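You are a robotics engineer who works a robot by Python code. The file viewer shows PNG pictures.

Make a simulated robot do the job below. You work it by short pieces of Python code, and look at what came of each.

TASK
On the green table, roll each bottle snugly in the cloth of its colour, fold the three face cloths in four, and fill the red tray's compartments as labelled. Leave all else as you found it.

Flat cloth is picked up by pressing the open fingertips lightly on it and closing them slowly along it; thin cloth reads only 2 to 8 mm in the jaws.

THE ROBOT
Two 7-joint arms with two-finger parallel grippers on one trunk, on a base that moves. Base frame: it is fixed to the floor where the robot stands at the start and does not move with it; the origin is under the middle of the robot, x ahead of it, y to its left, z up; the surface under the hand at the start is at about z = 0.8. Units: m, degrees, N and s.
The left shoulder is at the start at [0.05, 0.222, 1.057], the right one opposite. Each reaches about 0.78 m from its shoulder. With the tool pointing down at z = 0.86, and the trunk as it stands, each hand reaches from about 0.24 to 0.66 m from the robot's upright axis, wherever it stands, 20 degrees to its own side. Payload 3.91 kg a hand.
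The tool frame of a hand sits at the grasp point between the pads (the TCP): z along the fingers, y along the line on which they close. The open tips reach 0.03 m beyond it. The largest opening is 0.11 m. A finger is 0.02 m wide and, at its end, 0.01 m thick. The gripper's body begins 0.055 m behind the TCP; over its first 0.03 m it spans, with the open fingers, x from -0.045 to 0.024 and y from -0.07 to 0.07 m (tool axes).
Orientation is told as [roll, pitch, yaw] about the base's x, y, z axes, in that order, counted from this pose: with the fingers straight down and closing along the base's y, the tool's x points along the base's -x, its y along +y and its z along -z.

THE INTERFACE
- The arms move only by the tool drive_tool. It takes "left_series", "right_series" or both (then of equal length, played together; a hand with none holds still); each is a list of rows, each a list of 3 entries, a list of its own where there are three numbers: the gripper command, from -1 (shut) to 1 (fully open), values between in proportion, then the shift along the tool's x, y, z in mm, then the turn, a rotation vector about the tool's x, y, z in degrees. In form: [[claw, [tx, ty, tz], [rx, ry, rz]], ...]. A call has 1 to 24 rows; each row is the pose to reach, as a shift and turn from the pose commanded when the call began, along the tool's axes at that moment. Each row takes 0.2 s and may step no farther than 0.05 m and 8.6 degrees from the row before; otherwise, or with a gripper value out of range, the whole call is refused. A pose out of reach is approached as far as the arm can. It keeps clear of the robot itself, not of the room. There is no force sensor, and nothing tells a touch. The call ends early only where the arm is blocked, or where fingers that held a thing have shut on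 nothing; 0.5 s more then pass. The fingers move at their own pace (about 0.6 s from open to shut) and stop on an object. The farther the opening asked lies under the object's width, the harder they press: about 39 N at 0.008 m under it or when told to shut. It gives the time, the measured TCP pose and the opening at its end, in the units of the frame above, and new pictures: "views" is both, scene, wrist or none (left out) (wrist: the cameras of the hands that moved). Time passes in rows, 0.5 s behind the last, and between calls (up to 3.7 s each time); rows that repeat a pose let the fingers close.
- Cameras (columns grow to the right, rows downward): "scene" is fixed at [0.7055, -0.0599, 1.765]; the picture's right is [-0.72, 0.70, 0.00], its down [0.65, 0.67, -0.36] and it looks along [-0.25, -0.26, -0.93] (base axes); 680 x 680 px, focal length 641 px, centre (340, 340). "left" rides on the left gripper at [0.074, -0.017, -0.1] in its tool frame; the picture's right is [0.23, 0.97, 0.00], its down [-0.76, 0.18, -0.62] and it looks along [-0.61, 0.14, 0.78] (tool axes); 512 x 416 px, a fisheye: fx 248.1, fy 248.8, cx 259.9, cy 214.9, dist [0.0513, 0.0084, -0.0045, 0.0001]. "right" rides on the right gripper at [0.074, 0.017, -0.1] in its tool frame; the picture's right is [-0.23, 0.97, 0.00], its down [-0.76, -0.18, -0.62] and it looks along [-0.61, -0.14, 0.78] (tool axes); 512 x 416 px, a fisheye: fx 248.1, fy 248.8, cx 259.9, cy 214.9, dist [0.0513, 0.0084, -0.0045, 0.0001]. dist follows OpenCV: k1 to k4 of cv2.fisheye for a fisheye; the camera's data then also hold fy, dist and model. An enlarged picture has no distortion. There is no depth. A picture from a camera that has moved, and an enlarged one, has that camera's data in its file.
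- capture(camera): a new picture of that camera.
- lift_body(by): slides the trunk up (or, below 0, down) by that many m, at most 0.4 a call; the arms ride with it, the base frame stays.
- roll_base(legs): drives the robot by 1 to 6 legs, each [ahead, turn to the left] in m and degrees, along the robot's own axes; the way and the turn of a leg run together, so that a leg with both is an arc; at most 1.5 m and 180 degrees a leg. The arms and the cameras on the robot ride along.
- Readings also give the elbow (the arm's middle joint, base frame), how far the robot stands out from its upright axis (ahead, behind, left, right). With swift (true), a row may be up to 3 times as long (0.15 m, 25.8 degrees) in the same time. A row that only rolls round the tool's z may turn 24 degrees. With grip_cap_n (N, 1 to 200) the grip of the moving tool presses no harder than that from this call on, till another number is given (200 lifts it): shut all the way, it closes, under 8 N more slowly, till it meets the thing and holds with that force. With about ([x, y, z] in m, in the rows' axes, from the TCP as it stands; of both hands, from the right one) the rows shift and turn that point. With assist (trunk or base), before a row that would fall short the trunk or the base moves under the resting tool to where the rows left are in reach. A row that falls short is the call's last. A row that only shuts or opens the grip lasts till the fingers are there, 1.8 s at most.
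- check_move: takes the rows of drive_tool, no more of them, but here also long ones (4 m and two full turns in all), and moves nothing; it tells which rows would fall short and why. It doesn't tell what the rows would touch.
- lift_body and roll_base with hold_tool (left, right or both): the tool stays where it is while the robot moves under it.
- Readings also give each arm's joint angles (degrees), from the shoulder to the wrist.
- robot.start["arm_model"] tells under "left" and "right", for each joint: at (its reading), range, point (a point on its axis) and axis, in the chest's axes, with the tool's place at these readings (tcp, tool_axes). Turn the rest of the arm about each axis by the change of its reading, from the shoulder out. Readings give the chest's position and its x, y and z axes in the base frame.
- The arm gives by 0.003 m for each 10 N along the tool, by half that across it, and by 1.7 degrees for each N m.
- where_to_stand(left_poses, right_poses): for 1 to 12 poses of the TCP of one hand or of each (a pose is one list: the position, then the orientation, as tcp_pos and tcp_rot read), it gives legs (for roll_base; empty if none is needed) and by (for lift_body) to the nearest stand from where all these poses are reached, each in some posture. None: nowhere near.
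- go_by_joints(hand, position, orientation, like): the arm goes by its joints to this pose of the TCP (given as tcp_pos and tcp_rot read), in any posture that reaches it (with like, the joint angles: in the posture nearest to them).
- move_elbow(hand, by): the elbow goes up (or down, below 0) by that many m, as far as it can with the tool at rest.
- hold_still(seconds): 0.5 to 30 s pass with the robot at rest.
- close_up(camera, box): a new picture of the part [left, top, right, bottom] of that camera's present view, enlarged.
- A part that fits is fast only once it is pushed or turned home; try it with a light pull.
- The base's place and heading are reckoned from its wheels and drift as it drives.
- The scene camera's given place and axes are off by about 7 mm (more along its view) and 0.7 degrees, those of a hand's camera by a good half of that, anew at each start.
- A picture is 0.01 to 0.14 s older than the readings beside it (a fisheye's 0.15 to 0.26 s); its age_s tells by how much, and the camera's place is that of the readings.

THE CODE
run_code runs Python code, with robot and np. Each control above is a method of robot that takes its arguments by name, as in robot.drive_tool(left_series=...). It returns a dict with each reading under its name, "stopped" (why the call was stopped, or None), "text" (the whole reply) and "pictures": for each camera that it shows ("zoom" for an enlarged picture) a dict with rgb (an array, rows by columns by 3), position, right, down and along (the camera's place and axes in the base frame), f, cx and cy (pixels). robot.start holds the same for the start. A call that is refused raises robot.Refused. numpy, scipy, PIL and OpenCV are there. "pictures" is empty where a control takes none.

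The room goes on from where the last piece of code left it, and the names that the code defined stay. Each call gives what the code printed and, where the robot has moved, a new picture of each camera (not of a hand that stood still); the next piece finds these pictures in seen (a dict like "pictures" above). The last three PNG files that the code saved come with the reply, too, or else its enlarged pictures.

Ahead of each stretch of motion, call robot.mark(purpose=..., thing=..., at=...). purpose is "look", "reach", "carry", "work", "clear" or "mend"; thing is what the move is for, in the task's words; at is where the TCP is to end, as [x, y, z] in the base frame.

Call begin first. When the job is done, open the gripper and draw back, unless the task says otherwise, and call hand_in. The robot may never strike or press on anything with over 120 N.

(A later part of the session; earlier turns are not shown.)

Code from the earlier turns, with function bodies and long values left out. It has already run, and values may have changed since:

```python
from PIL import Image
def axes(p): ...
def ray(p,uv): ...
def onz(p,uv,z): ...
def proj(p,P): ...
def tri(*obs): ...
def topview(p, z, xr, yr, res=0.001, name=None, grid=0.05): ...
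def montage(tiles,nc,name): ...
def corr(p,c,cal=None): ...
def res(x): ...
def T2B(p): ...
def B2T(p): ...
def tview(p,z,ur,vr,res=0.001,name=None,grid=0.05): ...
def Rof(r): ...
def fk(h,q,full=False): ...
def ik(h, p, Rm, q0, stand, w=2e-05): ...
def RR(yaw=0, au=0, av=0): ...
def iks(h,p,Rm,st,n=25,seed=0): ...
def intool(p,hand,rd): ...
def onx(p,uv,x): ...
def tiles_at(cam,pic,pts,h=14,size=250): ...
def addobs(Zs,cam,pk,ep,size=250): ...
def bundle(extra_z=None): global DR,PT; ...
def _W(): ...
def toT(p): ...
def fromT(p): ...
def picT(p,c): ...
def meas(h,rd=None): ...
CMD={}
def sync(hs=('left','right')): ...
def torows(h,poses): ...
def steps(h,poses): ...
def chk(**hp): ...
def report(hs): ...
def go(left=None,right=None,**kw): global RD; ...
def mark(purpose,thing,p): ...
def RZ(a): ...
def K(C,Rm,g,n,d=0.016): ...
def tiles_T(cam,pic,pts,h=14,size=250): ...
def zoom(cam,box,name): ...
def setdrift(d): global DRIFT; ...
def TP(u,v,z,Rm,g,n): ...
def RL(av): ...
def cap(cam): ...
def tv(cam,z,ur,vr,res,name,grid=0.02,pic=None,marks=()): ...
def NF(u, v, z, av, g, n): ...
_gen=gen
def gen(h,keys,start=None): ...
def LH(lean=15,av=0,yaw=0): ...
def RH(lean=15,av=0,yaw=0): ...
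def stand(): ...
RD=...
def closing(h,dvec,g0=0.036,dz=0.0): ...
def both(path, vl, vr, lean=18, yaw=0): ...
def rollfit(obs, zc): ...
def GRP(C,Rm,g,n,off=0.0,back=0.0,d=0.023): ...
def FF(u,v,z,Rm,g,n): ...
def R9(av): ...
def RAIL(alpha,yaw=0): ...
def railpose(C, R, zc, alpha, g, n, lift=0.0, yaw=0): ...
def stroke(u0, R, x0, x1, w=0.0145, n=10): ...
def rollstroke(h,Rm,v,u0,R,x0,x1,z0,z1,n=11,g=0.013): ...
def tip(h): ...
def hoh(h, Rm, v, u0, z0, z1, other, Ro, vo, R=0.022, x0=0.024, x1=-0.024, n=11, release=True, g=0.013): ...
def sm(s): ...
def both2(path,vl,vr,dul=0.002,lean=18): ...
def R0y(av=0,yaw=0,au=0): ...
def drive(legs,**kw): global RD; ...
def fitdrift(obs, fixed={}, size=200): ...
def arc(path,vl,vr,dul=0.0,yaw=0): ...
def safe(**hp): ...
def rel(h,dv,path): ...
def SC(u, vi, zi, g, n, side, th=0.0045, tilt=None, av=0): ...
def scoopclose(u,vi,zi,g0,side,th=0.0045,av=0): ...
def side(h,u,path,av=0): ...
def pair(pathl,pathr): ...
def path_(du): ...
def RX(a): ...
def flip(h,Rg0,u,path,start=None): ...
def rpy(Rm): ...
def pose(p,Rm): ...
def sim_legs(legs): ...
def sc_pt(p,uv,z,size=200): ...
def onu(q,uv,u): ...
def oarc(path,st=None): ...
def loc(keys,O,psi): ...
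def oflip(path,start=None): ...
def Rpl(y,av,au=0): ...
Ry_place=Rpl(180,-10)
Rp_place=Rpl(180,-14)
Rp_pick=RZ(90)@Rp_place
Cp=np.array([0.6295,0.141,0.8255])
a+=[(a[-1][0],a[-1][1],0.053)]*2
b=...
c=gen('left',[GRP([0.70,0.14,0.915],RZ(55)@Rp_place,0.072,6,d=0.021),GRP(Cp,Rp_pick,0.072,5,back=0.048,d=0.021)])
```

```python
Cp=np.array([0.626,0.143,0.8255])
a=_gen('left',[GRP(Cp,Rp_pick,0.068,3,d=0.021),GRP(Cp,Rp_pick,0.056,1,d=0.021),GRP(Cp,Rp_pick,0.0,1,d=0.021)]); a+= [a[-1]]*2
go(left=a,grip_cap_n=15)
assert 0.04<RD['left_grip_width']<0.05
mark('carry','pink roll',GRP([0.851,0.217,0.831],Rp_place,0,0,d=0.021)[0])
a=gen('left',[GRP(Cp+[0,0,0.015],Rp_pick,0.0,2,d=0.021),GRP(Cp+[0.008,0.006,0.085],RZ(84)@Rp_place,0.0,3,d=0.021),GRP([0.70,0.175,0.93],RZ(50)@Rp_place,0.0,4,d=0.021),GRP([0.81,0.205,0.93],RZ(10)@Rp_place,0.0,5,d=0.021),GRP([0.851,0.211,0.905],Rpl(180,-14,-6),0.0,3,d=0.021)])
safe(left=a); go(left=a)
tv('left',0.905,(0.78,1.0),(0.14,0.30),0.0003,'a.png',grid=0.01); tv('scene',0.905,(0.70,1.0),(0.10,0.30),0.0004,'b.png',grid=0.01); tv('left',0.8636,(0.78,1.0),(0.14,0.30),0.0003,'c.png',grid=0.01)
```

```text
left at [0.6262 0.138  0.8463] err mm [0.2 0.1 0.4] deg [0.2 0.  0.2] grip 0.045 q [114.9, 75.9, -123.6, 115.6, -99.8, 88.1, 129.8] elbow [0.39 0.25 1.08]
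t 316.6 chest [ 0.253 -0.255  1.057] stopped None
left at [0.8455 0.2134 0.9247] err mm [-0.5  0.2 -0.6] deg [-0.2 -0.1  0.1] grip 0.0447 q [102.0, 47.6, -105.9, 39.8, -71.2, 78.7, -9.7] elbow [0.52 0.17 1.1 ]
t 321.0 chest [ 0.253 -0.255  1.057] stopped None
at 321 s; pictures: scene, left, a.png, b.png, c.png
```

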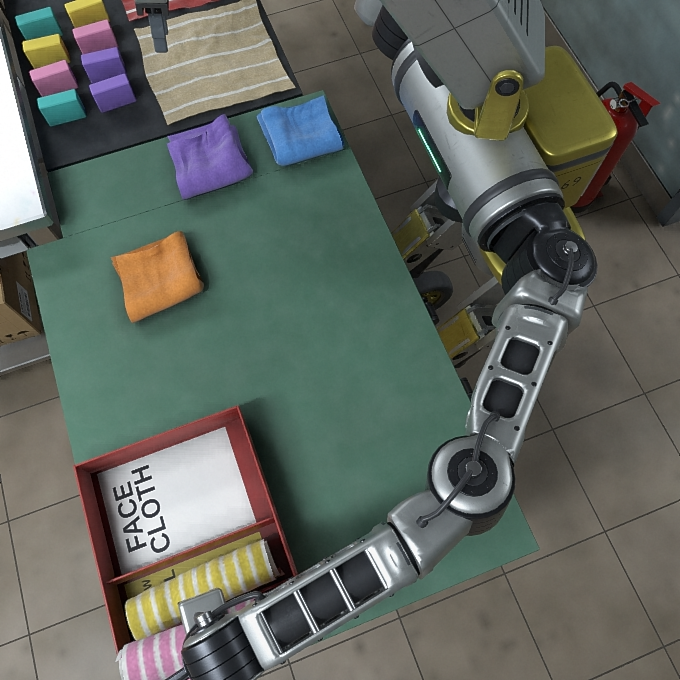

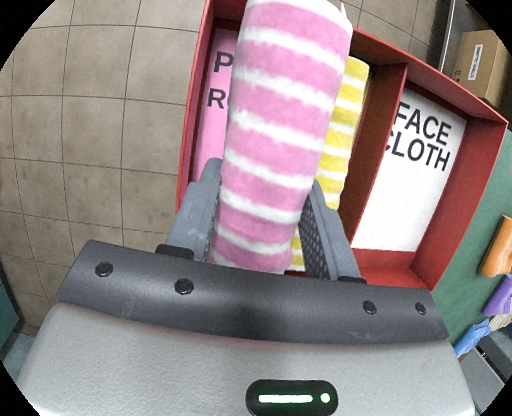

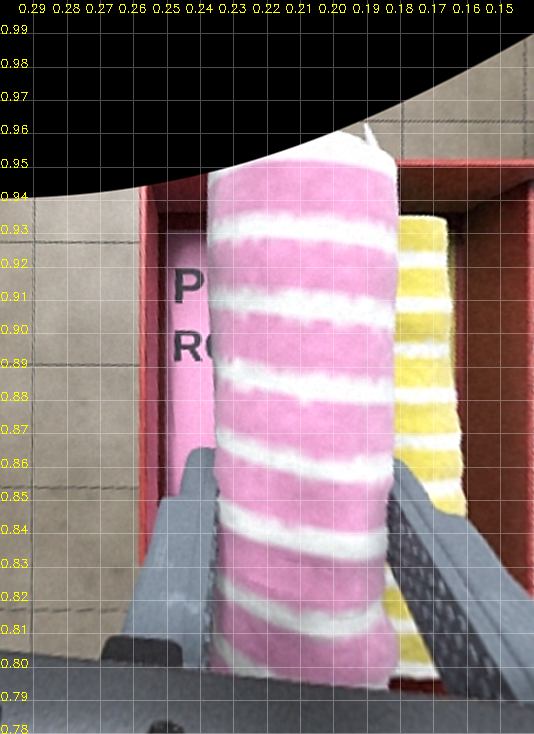

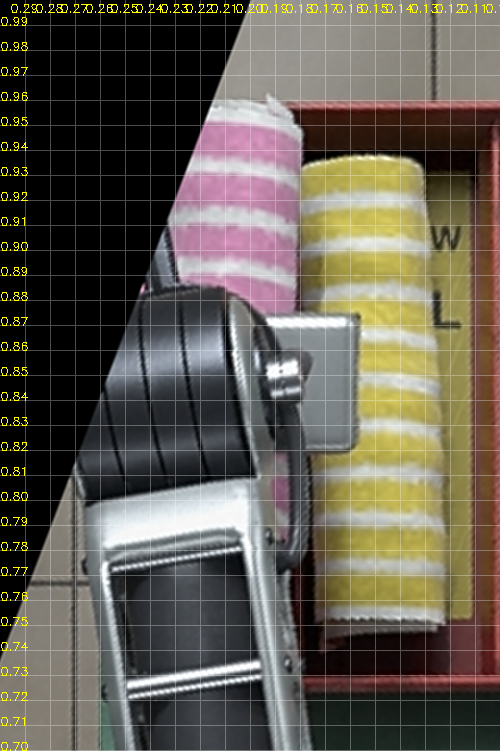

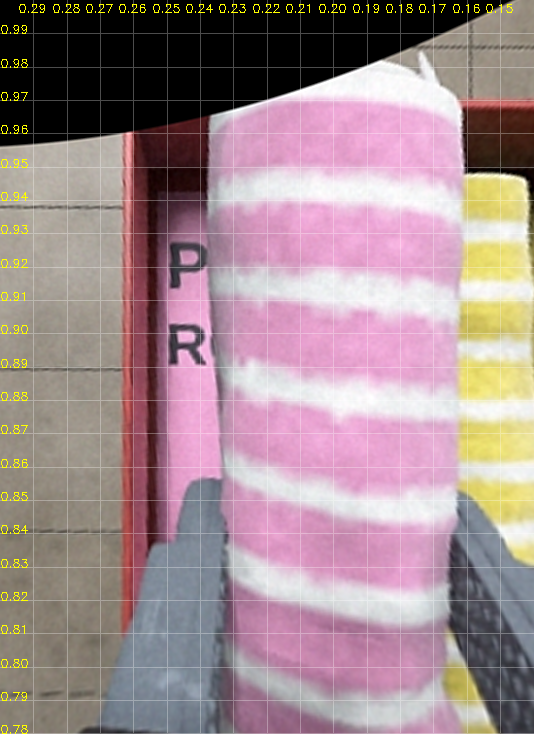

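```python
P=lambda v,z,au,g,n,u=0.848: GRP([u,v,z],Rpl(180,-14,au),g,n,d=0.021)
a=gen('left',[P(0.2095,0.863,-10,0.0,3),P(0.209,0.847,-11,0.0,2),P(0.215,0.838,-4,0.0,3),P(0.218,0.8305,6,0.0,3)])
safe(left=a); go(left=a)
zoom('left',[130,0,430,300],'a.png'); zoom('scene',[85,560,205,680],'b.png')
```

```text
left at [0.8431 0.2162 0.8507] err mm [ 0.1  0.4 -0.1] deg [-0.1 -0.4 -0.1] grip 0.0447 q [98.5, 49.7, -114.2, 52.5, -81.4, 65.4, 3.4] elbow [0.51 0.18 1.08]
t 324.0 chest [ 0.253 -0.255  1.058] stopped None
at 324 s; pictures: scene, left, a.png, b.png
```

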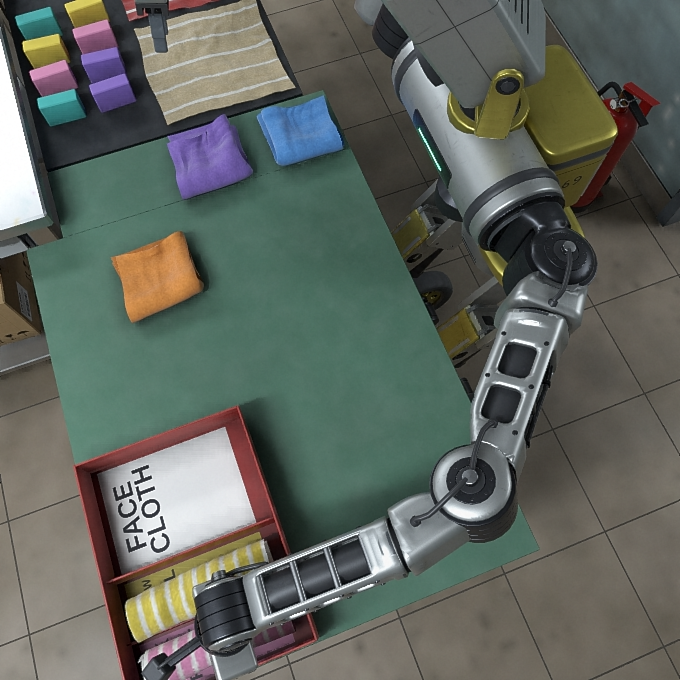

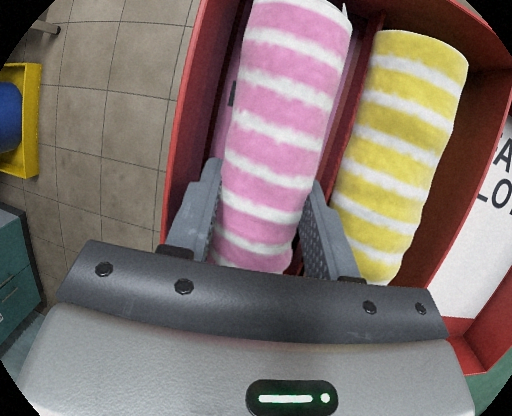

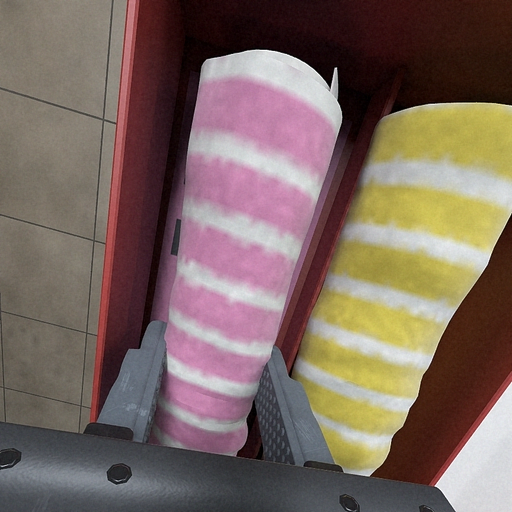

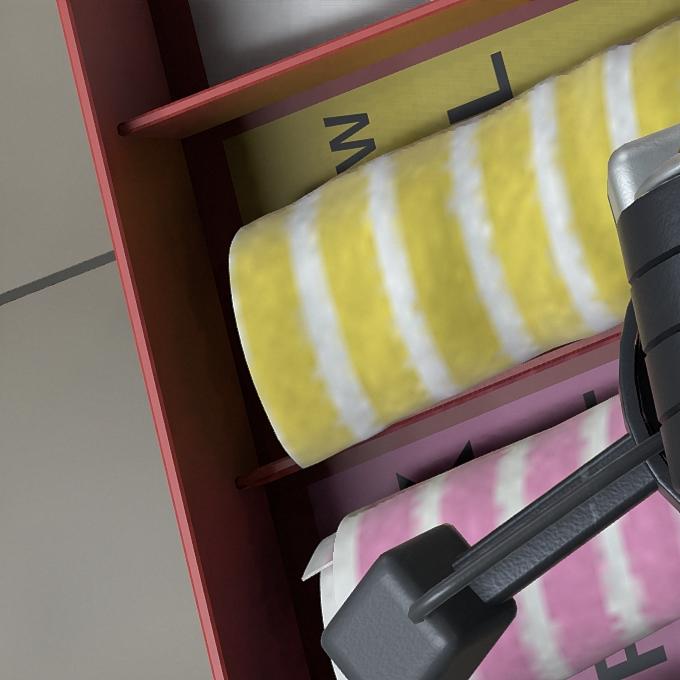

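```python
a=_gen('left',[P(0.218,0.8298,6,0.0,1)]); a+=[(a[-1][0],a[-1][1],0.052)]*2
b=_gen('left',[P(0.218,0.840,6,0.053,2),P(0.216,0.860,5,0.054,2),P(0.20,0.92,0,0.048,3,u=0.83)],a[-1][:2])
safe(left=a+b)
mark('clear','pink roll',b[-1][0])
go(left=a+b)
zoom('scene',[85,500,305,680],'b.png')
F180=RZ(180)
def fl(k): return (k[0],k[1]@F180)+tuple(k[2:])
tests={'orange':fl(TP(0.79,-0.315,0.81,RR(6,-28,0),0,0)),'orange0':fl(TP(0.79,-0.30,0.81,RR(6,-10,0),0,0)),'purple':fl(TP(0.645,-0.493,0.81,RR(0,-10,0),0,0)),'blue':fl(TP(0.47,-0.495,0.81,RR(0,-10,0),0,0)),'blueup':fl(TP(0.47,-0.495,0.87,RR(0,-10,0),0,0)),
'far0':TP(0.79,0.012,0.93,RR(90,0,25),0,0),'far1':TP(0.885,0.012,0.82,RR(90,0,5),0,0),'near0':TP(0.90,0.012,0.96,RR(270,0,-30),0,0),'near1':TP(0.815,0.012,0.84,RR(270,0,-22),0,0)}
q0=np.array(RD['left_joint angles']); st=list(stand())
for hd in (-8,-12,-15):
    st[2]=hd; print(hd)
    for n,k in tests.items():
        q,e,el=ik('left',k[0],k[1],q0,st); print('  ',n,np.round(q),round(e*1000,1))
r=robot.where_to_stand(left_poses=[pose(k[0],k[1]) for k in tests.values()]); print(r['text'], sim_legs(r['legs']) if r.get('legs') else None)
```

```text
left at [0.8246 0.2    0.9406] err mm [-0.4  0.   0.2] deg [-0.  -0.2 -0.2] grip 0.0481 q [108.5, 53.8, -110.1, 57.8, -78.8, 77.4, 2.6] elbow [0.49 0.19 1.11]
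t 326.8 chest [ 0.253 -0.255  1.058] stopped None
-8
   orange [  93.   23. -106.   74.  -65.   54.   57.] 0.0
   orange0 [  97.   14. -109.   68.  -71.   68.   64.] 0.0
   purple [  98.  -15. -107.   64.  -73.   66.   84.] 0.0
   blue [  96.  -20. -100.   91.  -89.   69.  120.] 0.0
   blueup [ 114.  -20. -100.   91.  -72.   64.  116.] 0.0
   far0 [ 109.   33. -120.   45.  -59.  112.  -74.] 0.0
   far1 [  93.   29. -107.   32.  -75.   89.  -80.] 0.0
   near0 [ 113.   54. -107.   82.  -95.   69.  127.] 0.0
   near1 [ 101.   64. -107.  101. -103.   67.  138.] 0.0
-12
   orange [  94.   29. -107.   80.  -67.   52.   59.] 0.0
   orange0 [  98.   20. -110.   74.  -72.   67.   67.] 0.0
   purple [  98.  -10. -108.   69.  -74.   65.   88.] 0.0
   blue [ 101.  -17. -103.   94.  -86.   65.  123.] 0.0
   blueup [ 118.  -17. -103.   94.  -68.   59.  117.] 0.0
   far0 [ 110.   42. -118.   52.  -61.  112.  -70.] 0.0
   far1 [  95.   38. -108.   43.  -75.   87.  -75.] 0.0
   near0 [ 114.   61. -106.   86.  -97.   72.  128.] 0.0
   near1 [ 103.   71. -108.  105. -104.   68.  139.] 0.0
-15
   orange [  95.   34. -109.   84.  -68.   51.   61.] 0.0
   orange0 [  99.   25. -111.   78.  -73.   66.   69.] 0.0
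   purple [  99.   -6. -108.   73.  -75.   65.   90.] 0.0
   blue [ 100.  -14. -103.   96.  -88.   66.  125.] 0.0
   blueup [ 118.  -15. -104.   97.  -69.   59.  120.] 0.0
   far0 [ 112.   48. -118.   57.  -62.  112.  -68.] 0.0
   far1 [  96.   45. -109.   49.  -76.   87.  -73.] 0.0
   near0 [ 114.   66. -105.   89.  -99.   73.  129.] 0.0
   near1 [ 104.   77. -109.  107. -105.   69.  139.] 0.0
legs: [[0.0, -45.0], [-0.1061, 0.0], [0.0, -15.0]]
by: 0.0 (np.float64(0.178), np.float64(-0.179), np.float64(-60.5))
at 327 s; pictures: scene, left, b.png
```

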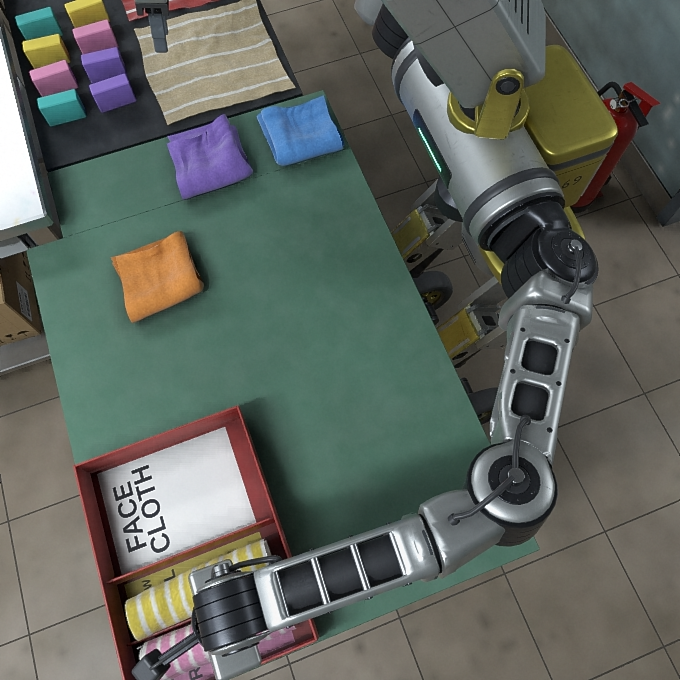

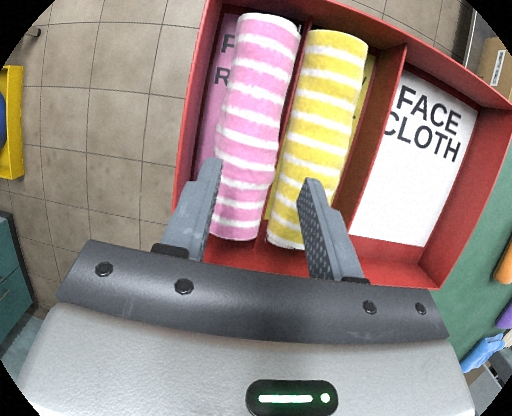

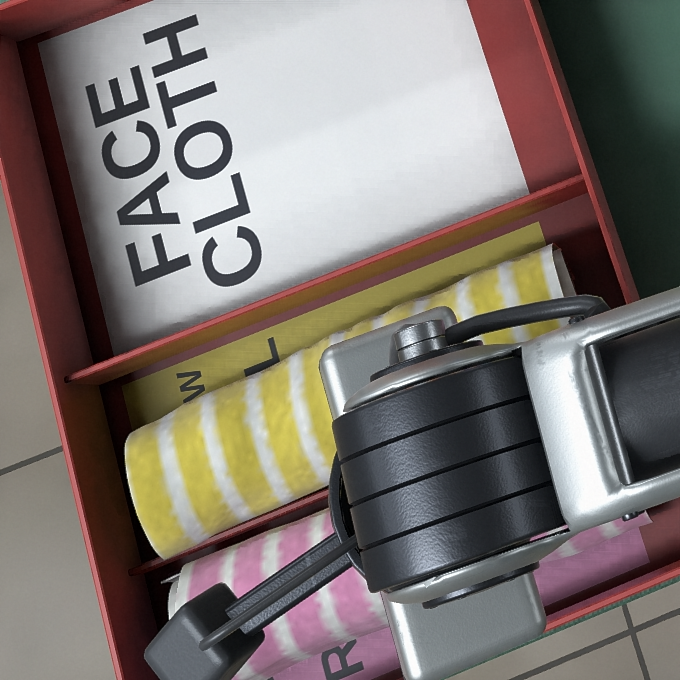

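```python
Oc=(0.790,-0.2865); pc=6.3
def SC4(vi,zi,g,n,av=0,th=0.0093): return fl(SC(0,vi,zi,g,n,1,th,av=av))
k=loc([SC4(-0.035,0.875,0.045,5)],Oc,pc)
mark('reach','orange face cloth',k[0][0])
drive([[0.0,-12.0]])
print(tip('left'))
a=gen('left',[fl(TP(0.83,-0.15,0.915,RR(0,-6,-5),0.045,6))]+k)
safe(left=a); go(left=a)
PC={c:cap(c) for c in('scene','left','right')}
tv('left',0.815,(0.68,0.90),(-0.45,-0.05),0.0005,'a.png',pic=PC['left'])
```

```text
stand [  0.2526  -0.2549 -12.2526   1.0585] stopped None [0.64, 0.29, 0.52, 0.57]
[0.9125 0.0727 0.9119]
left at [ 0.7907 -0.2944  0.9004] err mm [-0.1 -0.3 -0.3] deg [-0.   0.2 -0.1] grip 0.045 q [103.7, 21.7, -107.0, 75.0, -70.6, 73.1, 67.9] elbow [ 0.64 -0.02  1.12]
t 330.8 chest [ 0.253 -0.255  1.06 ] stopped None
at 331 s; pictures: scene, right, left, a.png
```

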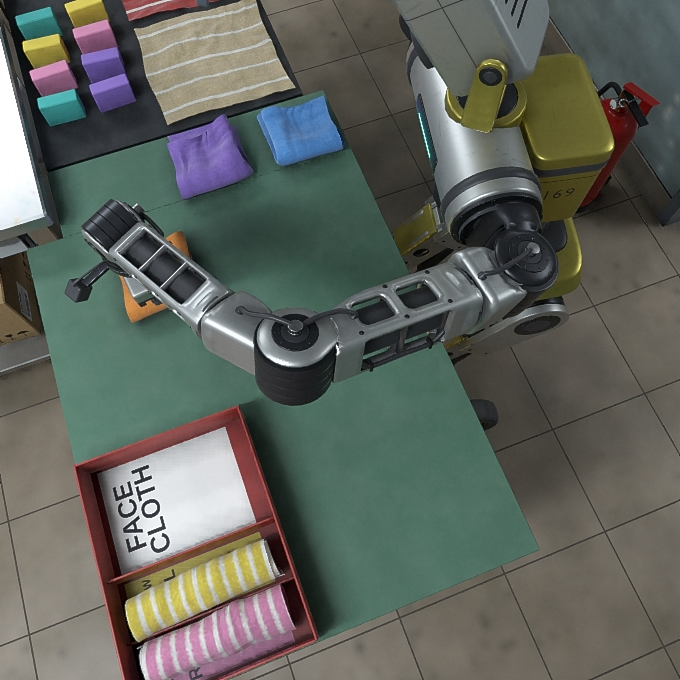

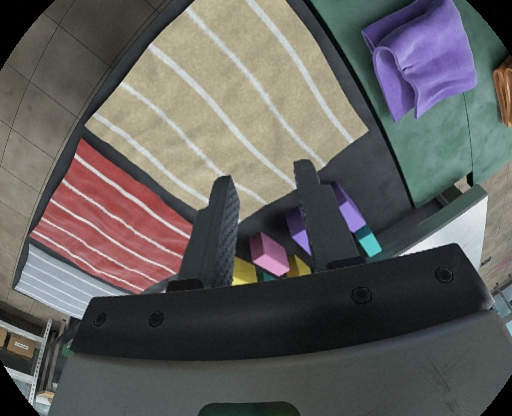

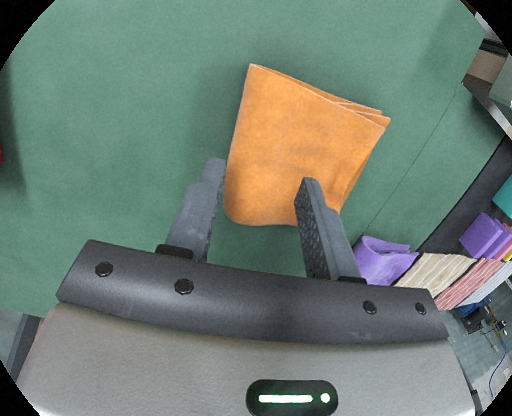

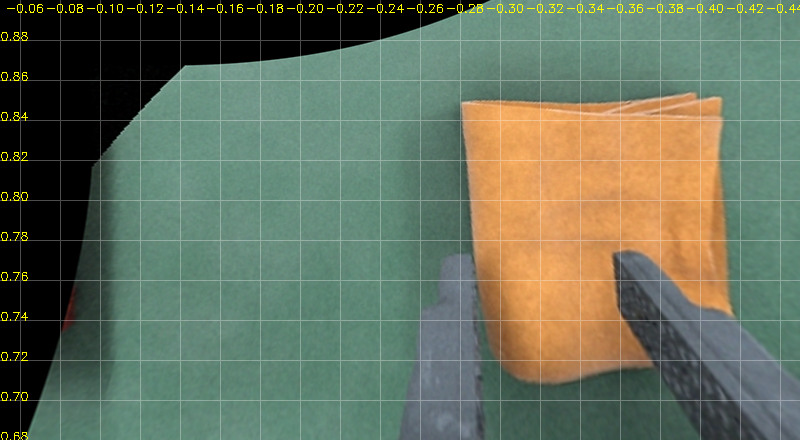

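```python
Oc=(0.787,-0.286)
def grip4(Oc,pc,vi=-0.035,zi=0.8088,g0=0.045,av=0):
    a=_gen('left',loc([SC4(vi,0.835,g0,2,av),SC4(vi,0.816,g0,2,av),SC4(vi,zi,g0,2,av),SC4(vi,zi,g0,1,av)],Oc,pc))
    gs=list(np.arange(g0-0.004,0.0155,-0.004))
    b=[SC4(vi,zi,float(g),0,av)[:3] for g in gs]
    kf=fl(SC(0,vi,zi+0.0008,0.0,0,1,tilt=25,av=av))[:3]
    return a,loc(b+[kf]*3,Oc,pc)
a,b=grip4(Oc,pc)
safe(left=a+b)
go(left=a)
zoom('left',[170,20,400,250],'a.png')
go(left=b,grip_cap_n=25)
zoom('left',[170,20,400,250],'b.png'); zoom('scene',[100,210,230,340],'c.png')
print(tip('left'))
```

```text
left at [ 0.7882 -0.2937  0.8374] err mm [ 0.3 -0.1  2.9] deg [-0.3 -0.  -0.2] grip 0.045 q [97.7, 21.7, -109.4, 75.9, -75.0, 66.3, 68.7] elbow [ 0.64 -0.02  1.09]
t 332.2 chest [ 0.252 -0.255  1.06 ] stopped None
left at [ 0.789  -0.3048  0.8377] err mm [-0.  -0.2  2.6] deg [ 0.  -0.4  0.1] grip 0.012 q [93.6, 29.1, -105.1, 82.0, -75.2, 53.8, 66.4] elbow [0.64 0.02 1.07]
t 334.5 chest [ 0.252 -0.255  1.06 ] stopped None
[ 0.7904 -0.3172  0.8079]
at 335 s; pictures: scene, left, a.png, b.png, c.png
```

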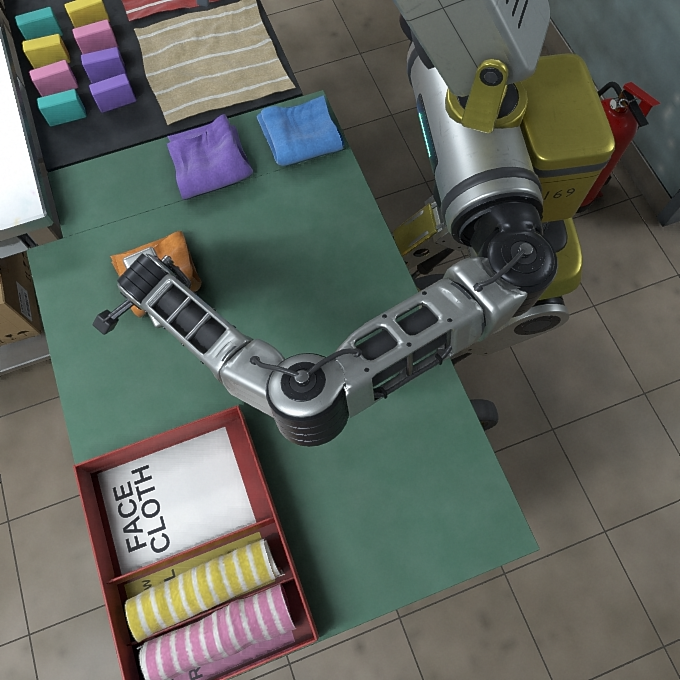

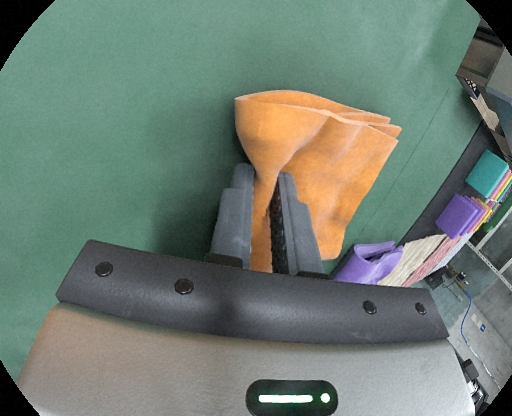

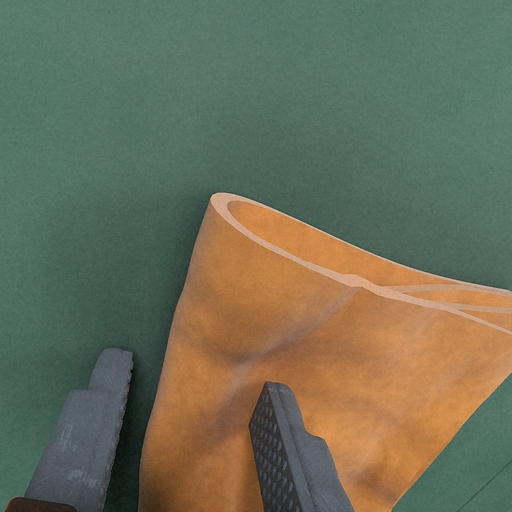

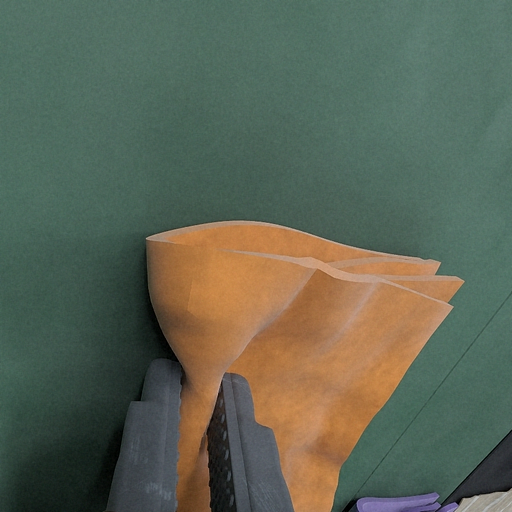

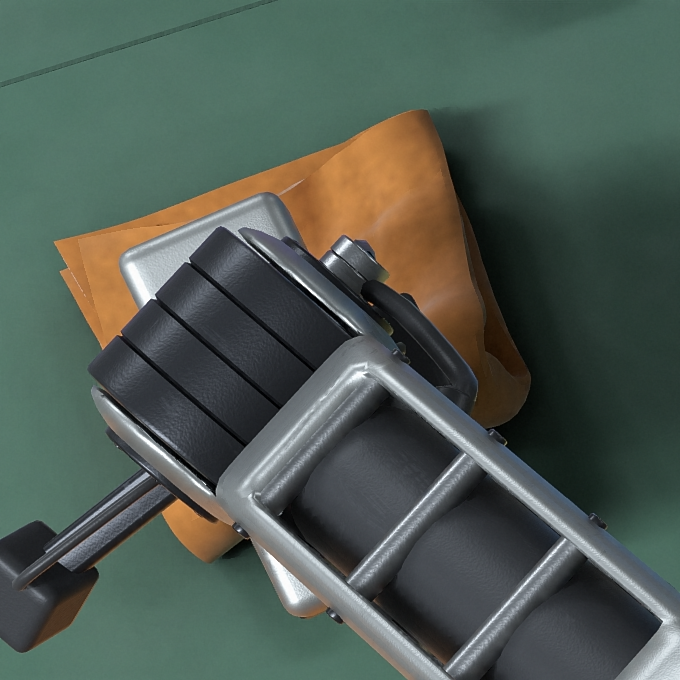

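```python
Rh=CMD['left'][1].copy()
mark('carry','orange face cloth',[0.885,0.012,0.845])
a=gen('left',[TP(0.790,-0.317,0.845,Rh,0.0,3),TP(0.789,-0.305,0.895,Rh,0.0,3),TP(0.787,-0.27,0.955,Rh,0.0,3)])
safe(left=a); go(left=a)
zoom('left',[130,0,430,300],'a.png'); zoom('scene',[80,190,240,350],'b.png'); zoom('right',[432,20,512,140],'c.png')
```

```text
left at [ 0.7854 -0.2579  0.9823] err mm [-0.2 -0.5  0.1] deg [0.3 0.1 0. ] grip 0.0109 q [108.6, 36.8, -99.6, 85.3, -65.0, 70.5, 64.7] elbow [0.62 0.06 1.14]
t 336.8 chest [ 0.253 -0.255  1.058] stopped None
at 337 s; pictures: scene, left, a.png, b.png, c.png
```

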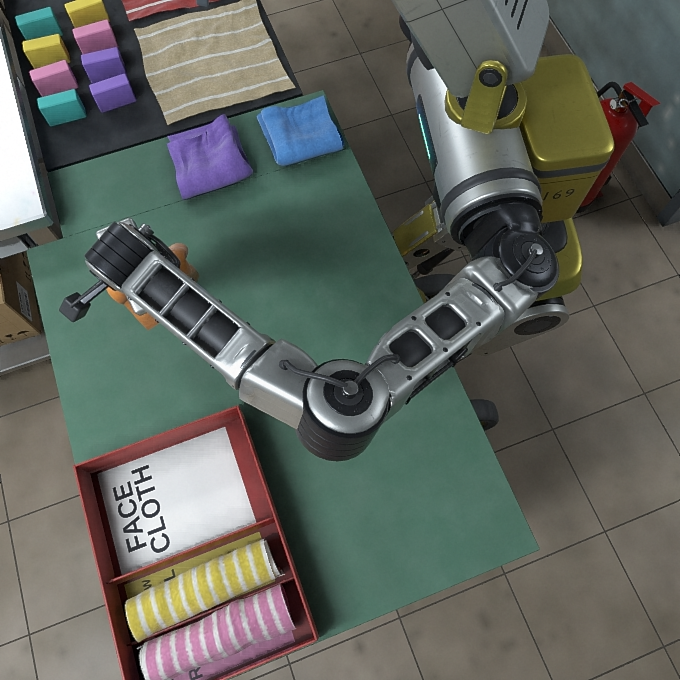

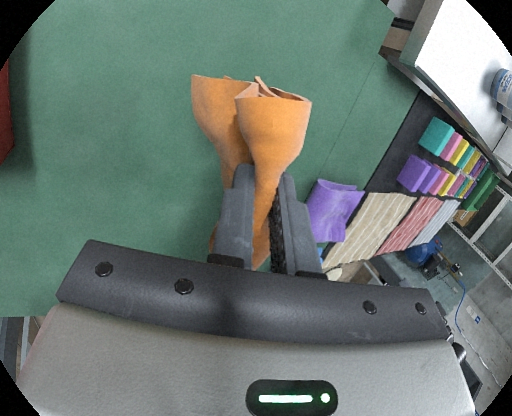

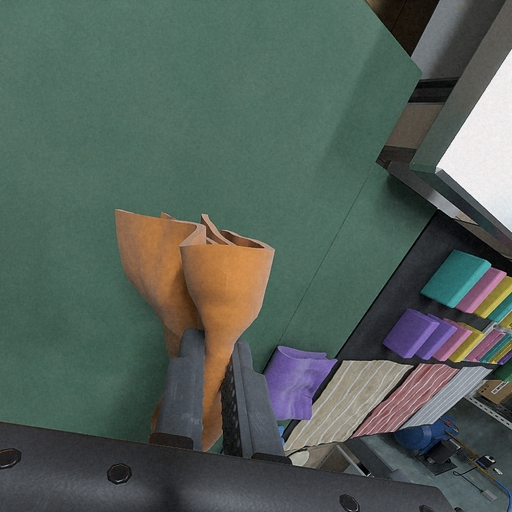

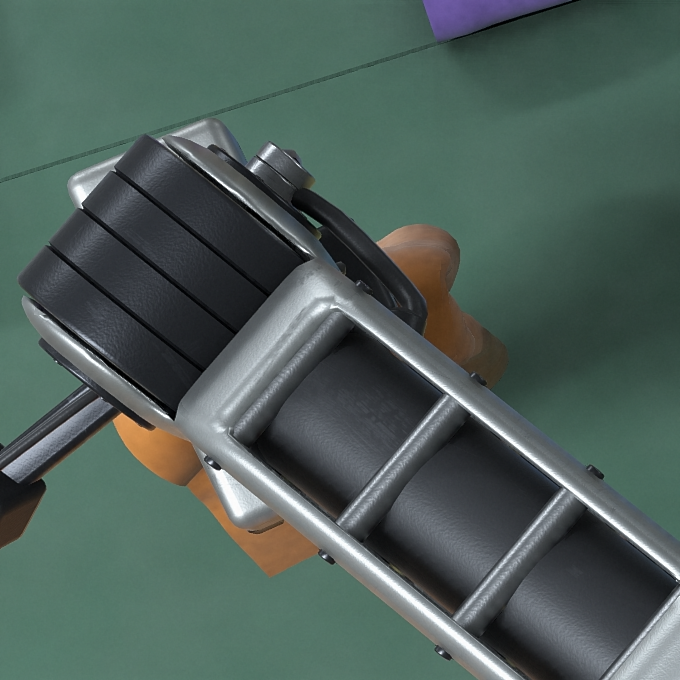

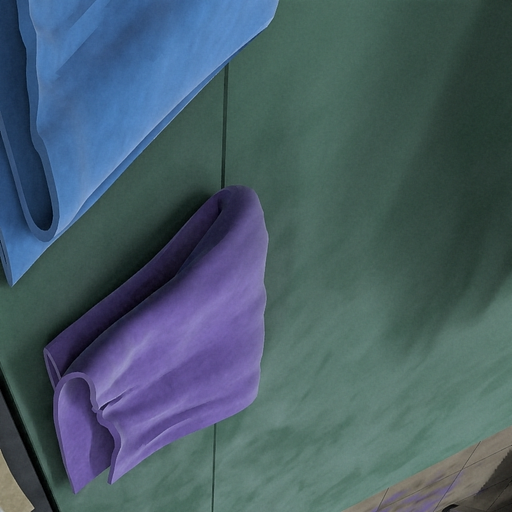

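```python
pl=zoom('left',[130,0,430,300],'a.png'); ps=zoom('scene',[80,190,240,350],'b.png')
x=tri((picT(pl,'left'),(117,210)),(picT(ps,'scene'),(270,575))); print(x, x[0]-tip('left'))
pl2=zoom('left',[175,55,325,205],'a.png')
for z in (0.85,0.86,0.87): print(z,[np.round(onz(picT(ps,'scene'),uv,z)-tip('left'),3) for uv in((505,360),(270,575))])
```

```text
(array([ 0.8247, -0.2323,  0.8839]), [0.0021, 0.0021]) [ 0.0377  0.0377 -0.0711]
0.85 [array([-0.063, -0.036, -0.105]), array([ 0.042,  0.018, -0.105])]
0.86 [array([-0.063, -0.03 , -0.095]), array([ 0.04 ,  0.024, -0.095])]
0.87 [array([-0.064, -0.024, -0.085]), array([ 0.039,  0.029, -0.085])]
at 340 s; pictures: b.png, a.png
```

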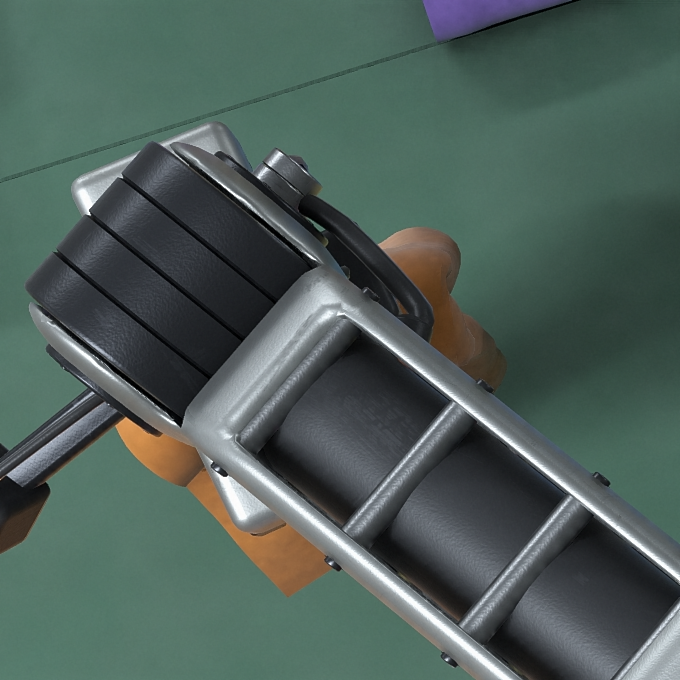

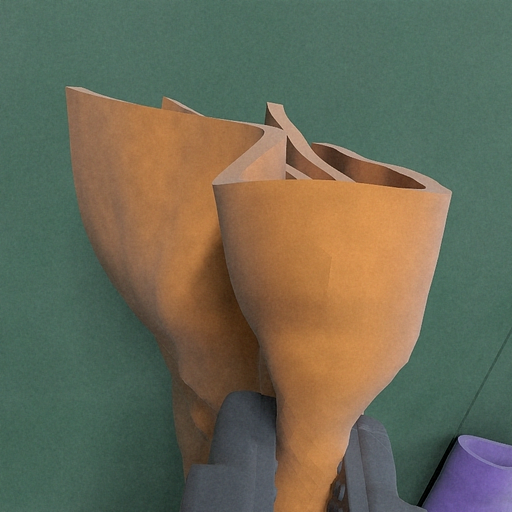

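```python
vc=0.013
Rf=lambda av: RR(90,0,av)
a=gen('left',[TP(0.715,-0.13,0.96,RZ(-50)@fl(TP(0,0,0,RR(0,-20,0),0,0))[1],0.0,7),TP(0.672,0.005,0.935,Rf(18),0.0,6),TP(0.70,vc,0.905,Rf(20),0.0,2),TP(0.755,vc,0.895,Rf(18),0.0,3),TP(0.795,vc,0.868,Rf(16),0.0,3)])
print(len(a)); safe(left=a); go(left=a)
zoom('left',[110,0,410,300],'a.png'); zoom('scene',[120,390,320,590],'b.png')
```

```text
23
left at [0.8039 0.0121 0.8964] err mm [ 0.6 -0.9 -0.4] deg [ 0.2 -0.1 -0.1] grip 0.0096 q [97.4, 51.5, -98.5, 66.7, -77.5, 103.6, -62.1] elbow [0.59 0.12 1.08]
t 344.6 chest [ 0.253 -0.255  1.057] stopped None
at 345 s; pictures: scene, left, a.png, b.png
```

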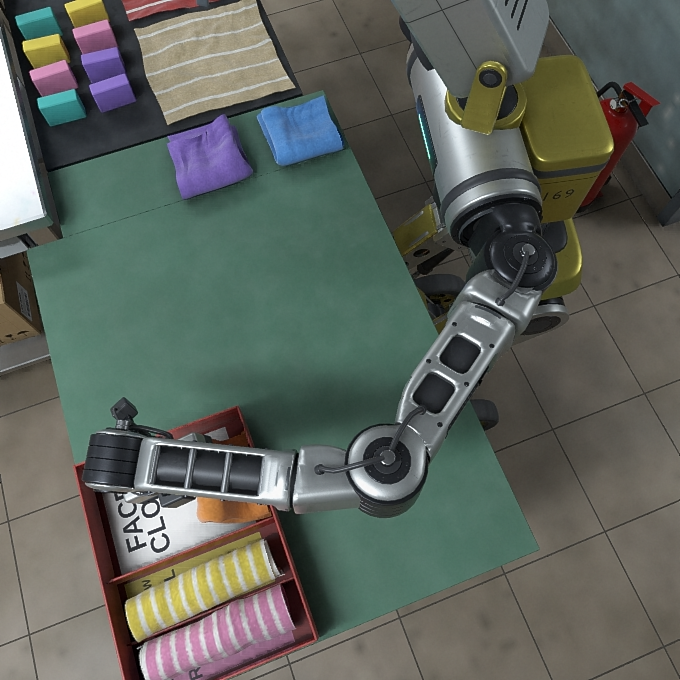

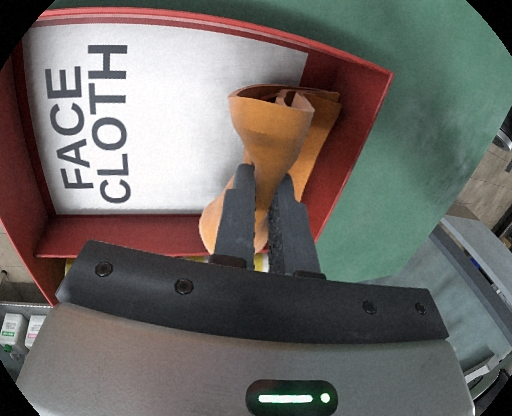

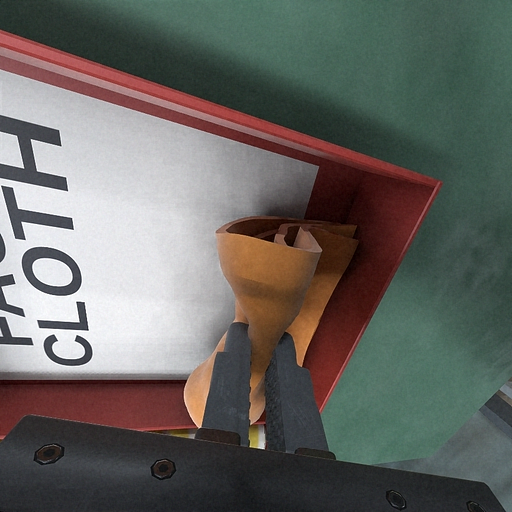

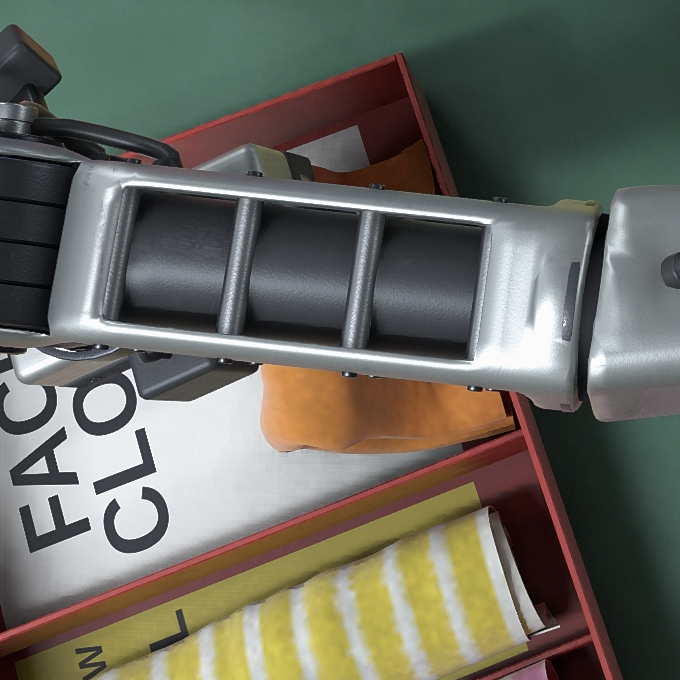

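```python
tv('left',0.81,(0.70,0.98),(-0.09,0.12),0.0004,'a.png',grid=0.02); tv('scene',0.82,(0.70,0.98),(-0.09,0.12),0.0004,'b.png',grid=0.02)
Image.fromarray(np.hstack([np.array(Image.open('a.png')),np.array(Image.open('b.png'))])).save('a.png'); zoom('left',[215,65,355,205],'b.png')
```

```text
at 345 s; pictures: a.png, b.png
```

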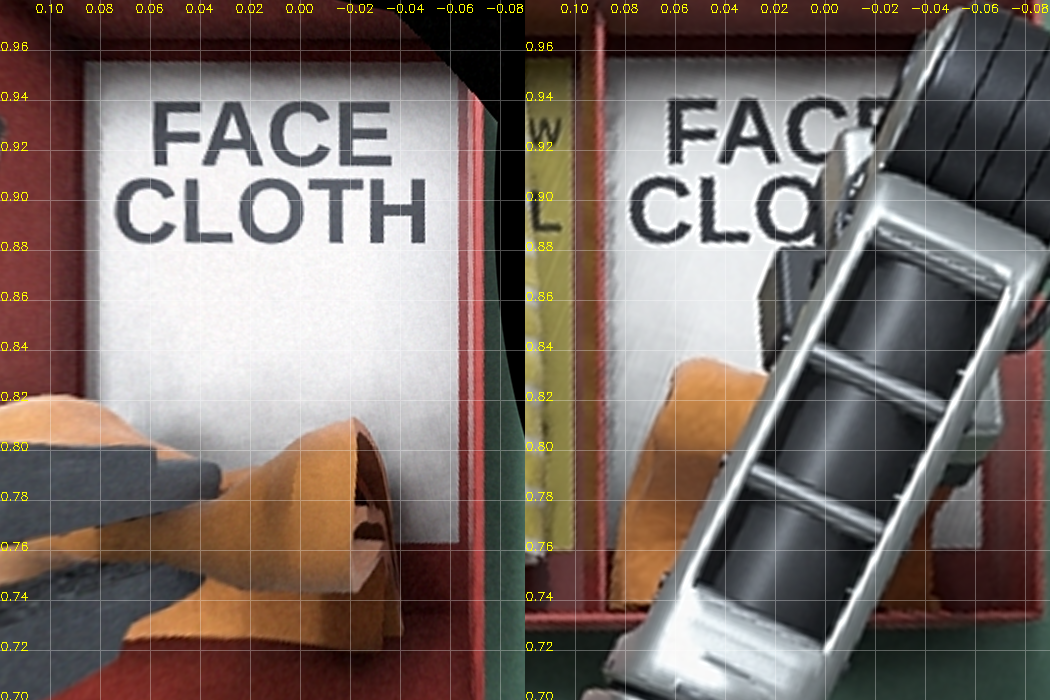

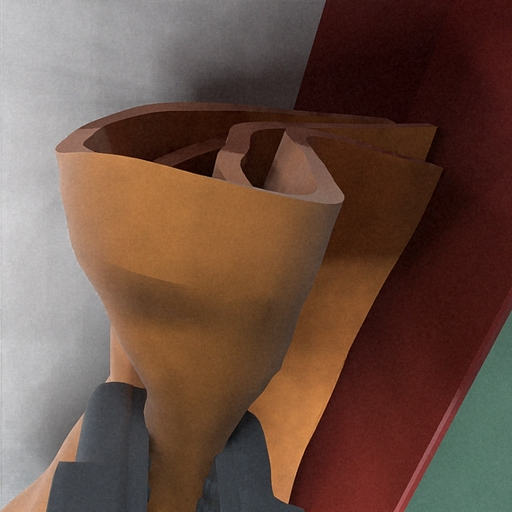

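```python
vc=0.007
a=gen('left',[TP(0.83,0.009,0.842,Rf(12),0.0,3),TP(0.855,vc,0.827,Rf(9),0.0,2),TP(0.872,vc,0.819,Rf(6),0.0,2)])
b=_gen('left',[TP(0.877,vc,0.819,Rf(5),0.020,1),TP(0.888,vc,0.820,Rf(2),0.044,2),TP(0.888,vc,0.820,Rf(2),0.044,1),TP(0.892,vc,0.85,Rf(0),0.046,3),TP(0.86,-0.02,0.915,Rf(-3),0.045,3)],a[-1][:2])
safe(left=a+b); go(left=a)
zoom('left',[130,0,410,280],'a.png')
mark('clear','orange face cloth',b[-1][0])
go(left=b)
zoom('left',[110,0,410,300],'b.png'); tv('left',0.82,(0.70,0.98),(-0.09,0.12),0.0004,'c.png',grid=0.02)
```

```text
left at [0.8751 0.0068 0.8503] err mm [-0.1 -0.2  1.5] deg [-0.2  0.4 -0.3] grip 0.0096 q [91.3, 41.6, -97.9, 48.2, -82.4, 91.5, -71.7] elbow [0.62 0.08 1.06]
t 346.7 chest [ 0.252 -0.255  1.057] stopped None
left at [ 0.8579 -0.0202  0.9453] err mm [-0.6 -0.2  0.3] deg [-0.   0.  -0.1] grip 0.0437 q [102.1, 49.0, -95.1, 68.8, -85.7, 94.1, -58.2] elbow [0.59 0.11 1.1 ]
t 349.3 chest [ 0.253 -0.255  1.057] stopped None
at 349 s; pictures: scene, left, a.png, b.png, c.png
```

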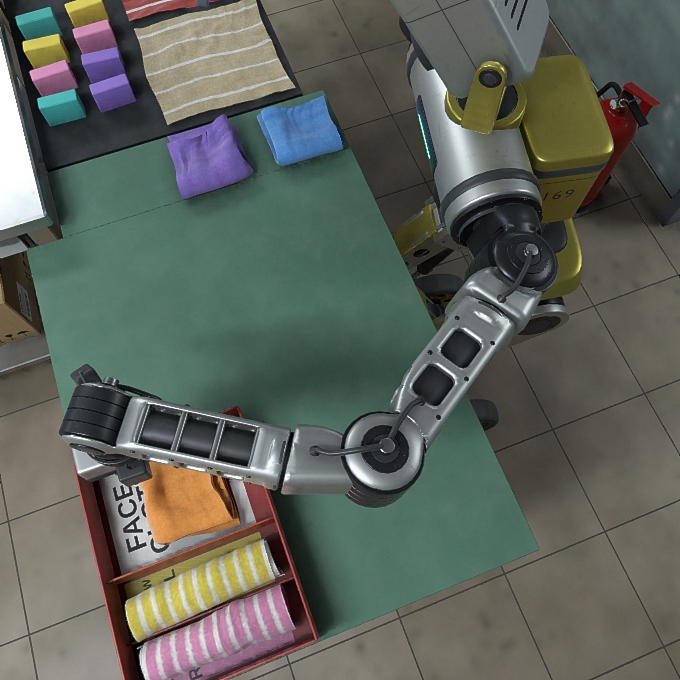

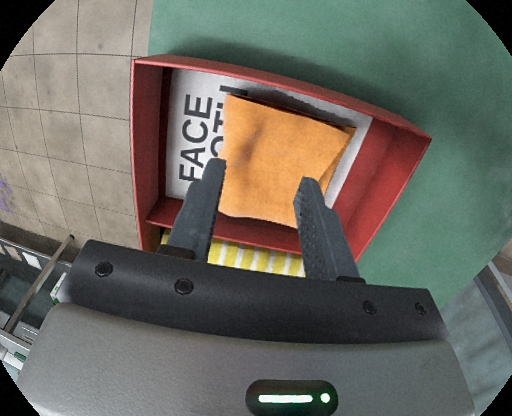

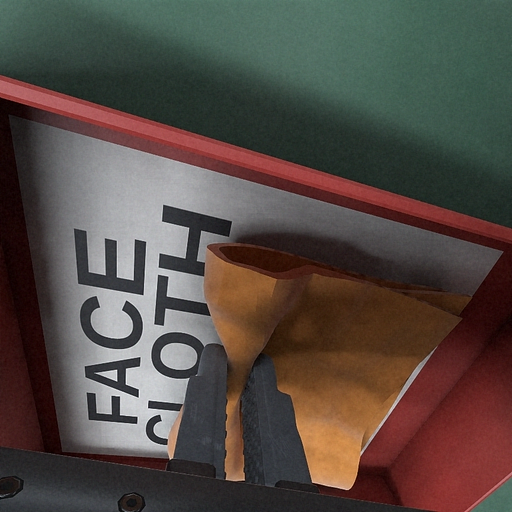

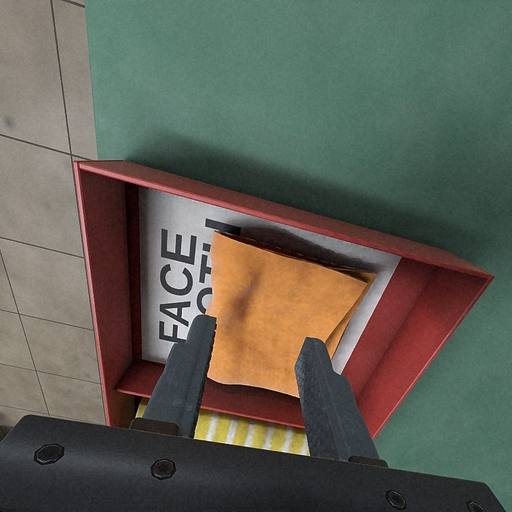

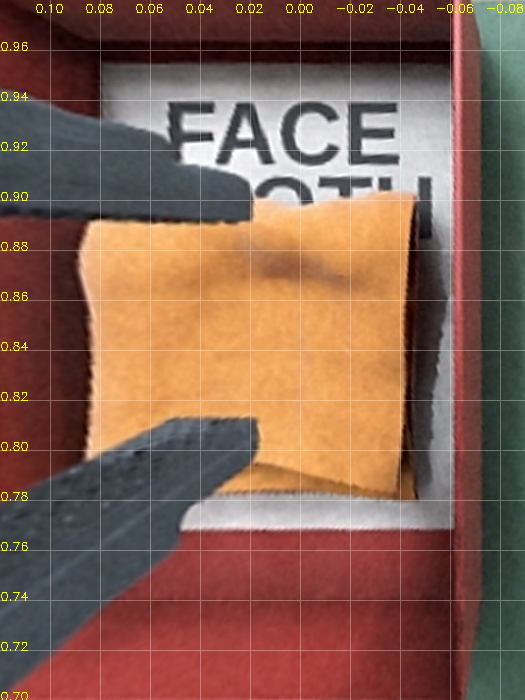

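```python
ps=zoom('scene',[135,445,255,565],'a.png'); pl=zoom('left',[210,80,370,240],'b.png')
```

```text
at 349 s; pictures: a.png, b.png
```

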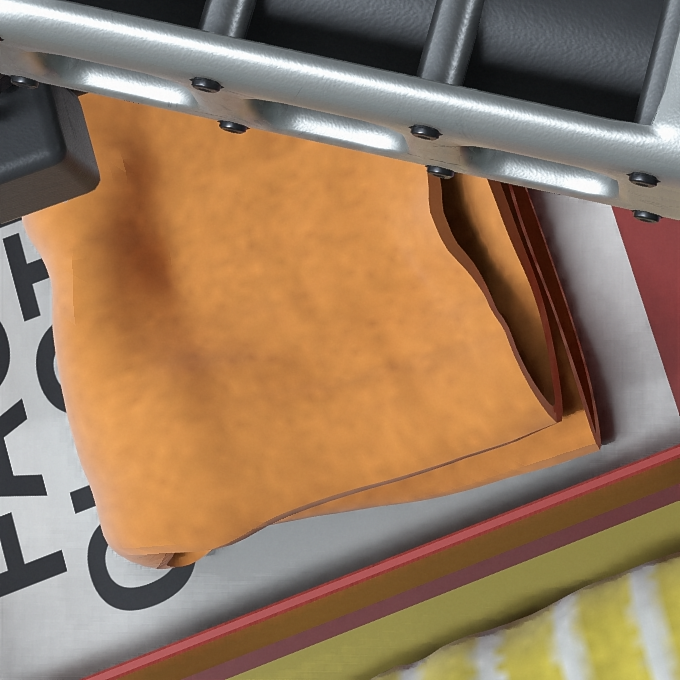

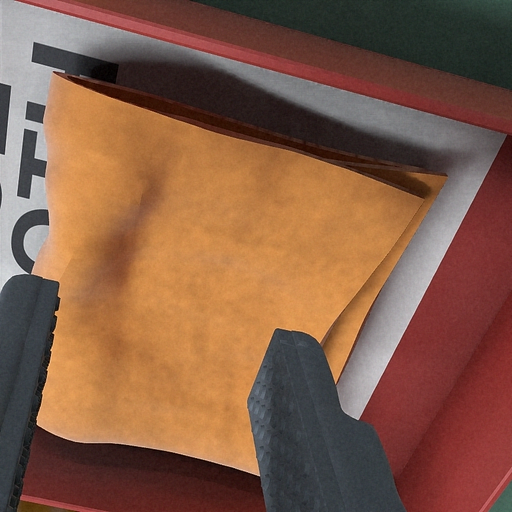

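```python
tv('scene',0.817,(0.38,0.76),(-0.65,-0.44),0.0005,'b.png')
Oc=(0.644,-0.4795); pc=2.0
k=loc([SC4(-0.035,0.875,0.045,5)],Oc,pc)
a=gen('left',[TP(0.74,-0.30,0.925,RR(150,-5,0),0.045,8)]+k)
print(len(a)); safe(left=a)
mark('reach','purple face cloth',k[0][0]-[0,0,0.066]); go(left=a)
tv('left',0.817,(0.52,0.76),(-0.65,-0.40),0.0004,'a.png'); zoom('scene',[70,400,330,660],'c.png')
```

```text
13
left at [ 0.645  -0.4869  0.9008] err mm [0.7 0.3 0.1] deg [ 0.1 -0.2  0.1] grip 0.0437 q [99.9, -7.6, -97.1, 70.0, -78.1, 75.7, 91.0] elbow [ 0.62 -0.17  1.11]
t 353.1 chest [ 0.253 -0.255  1.058] stopped None
at 353 s; pictures: scene, left, b.png, a.png, c.png
```

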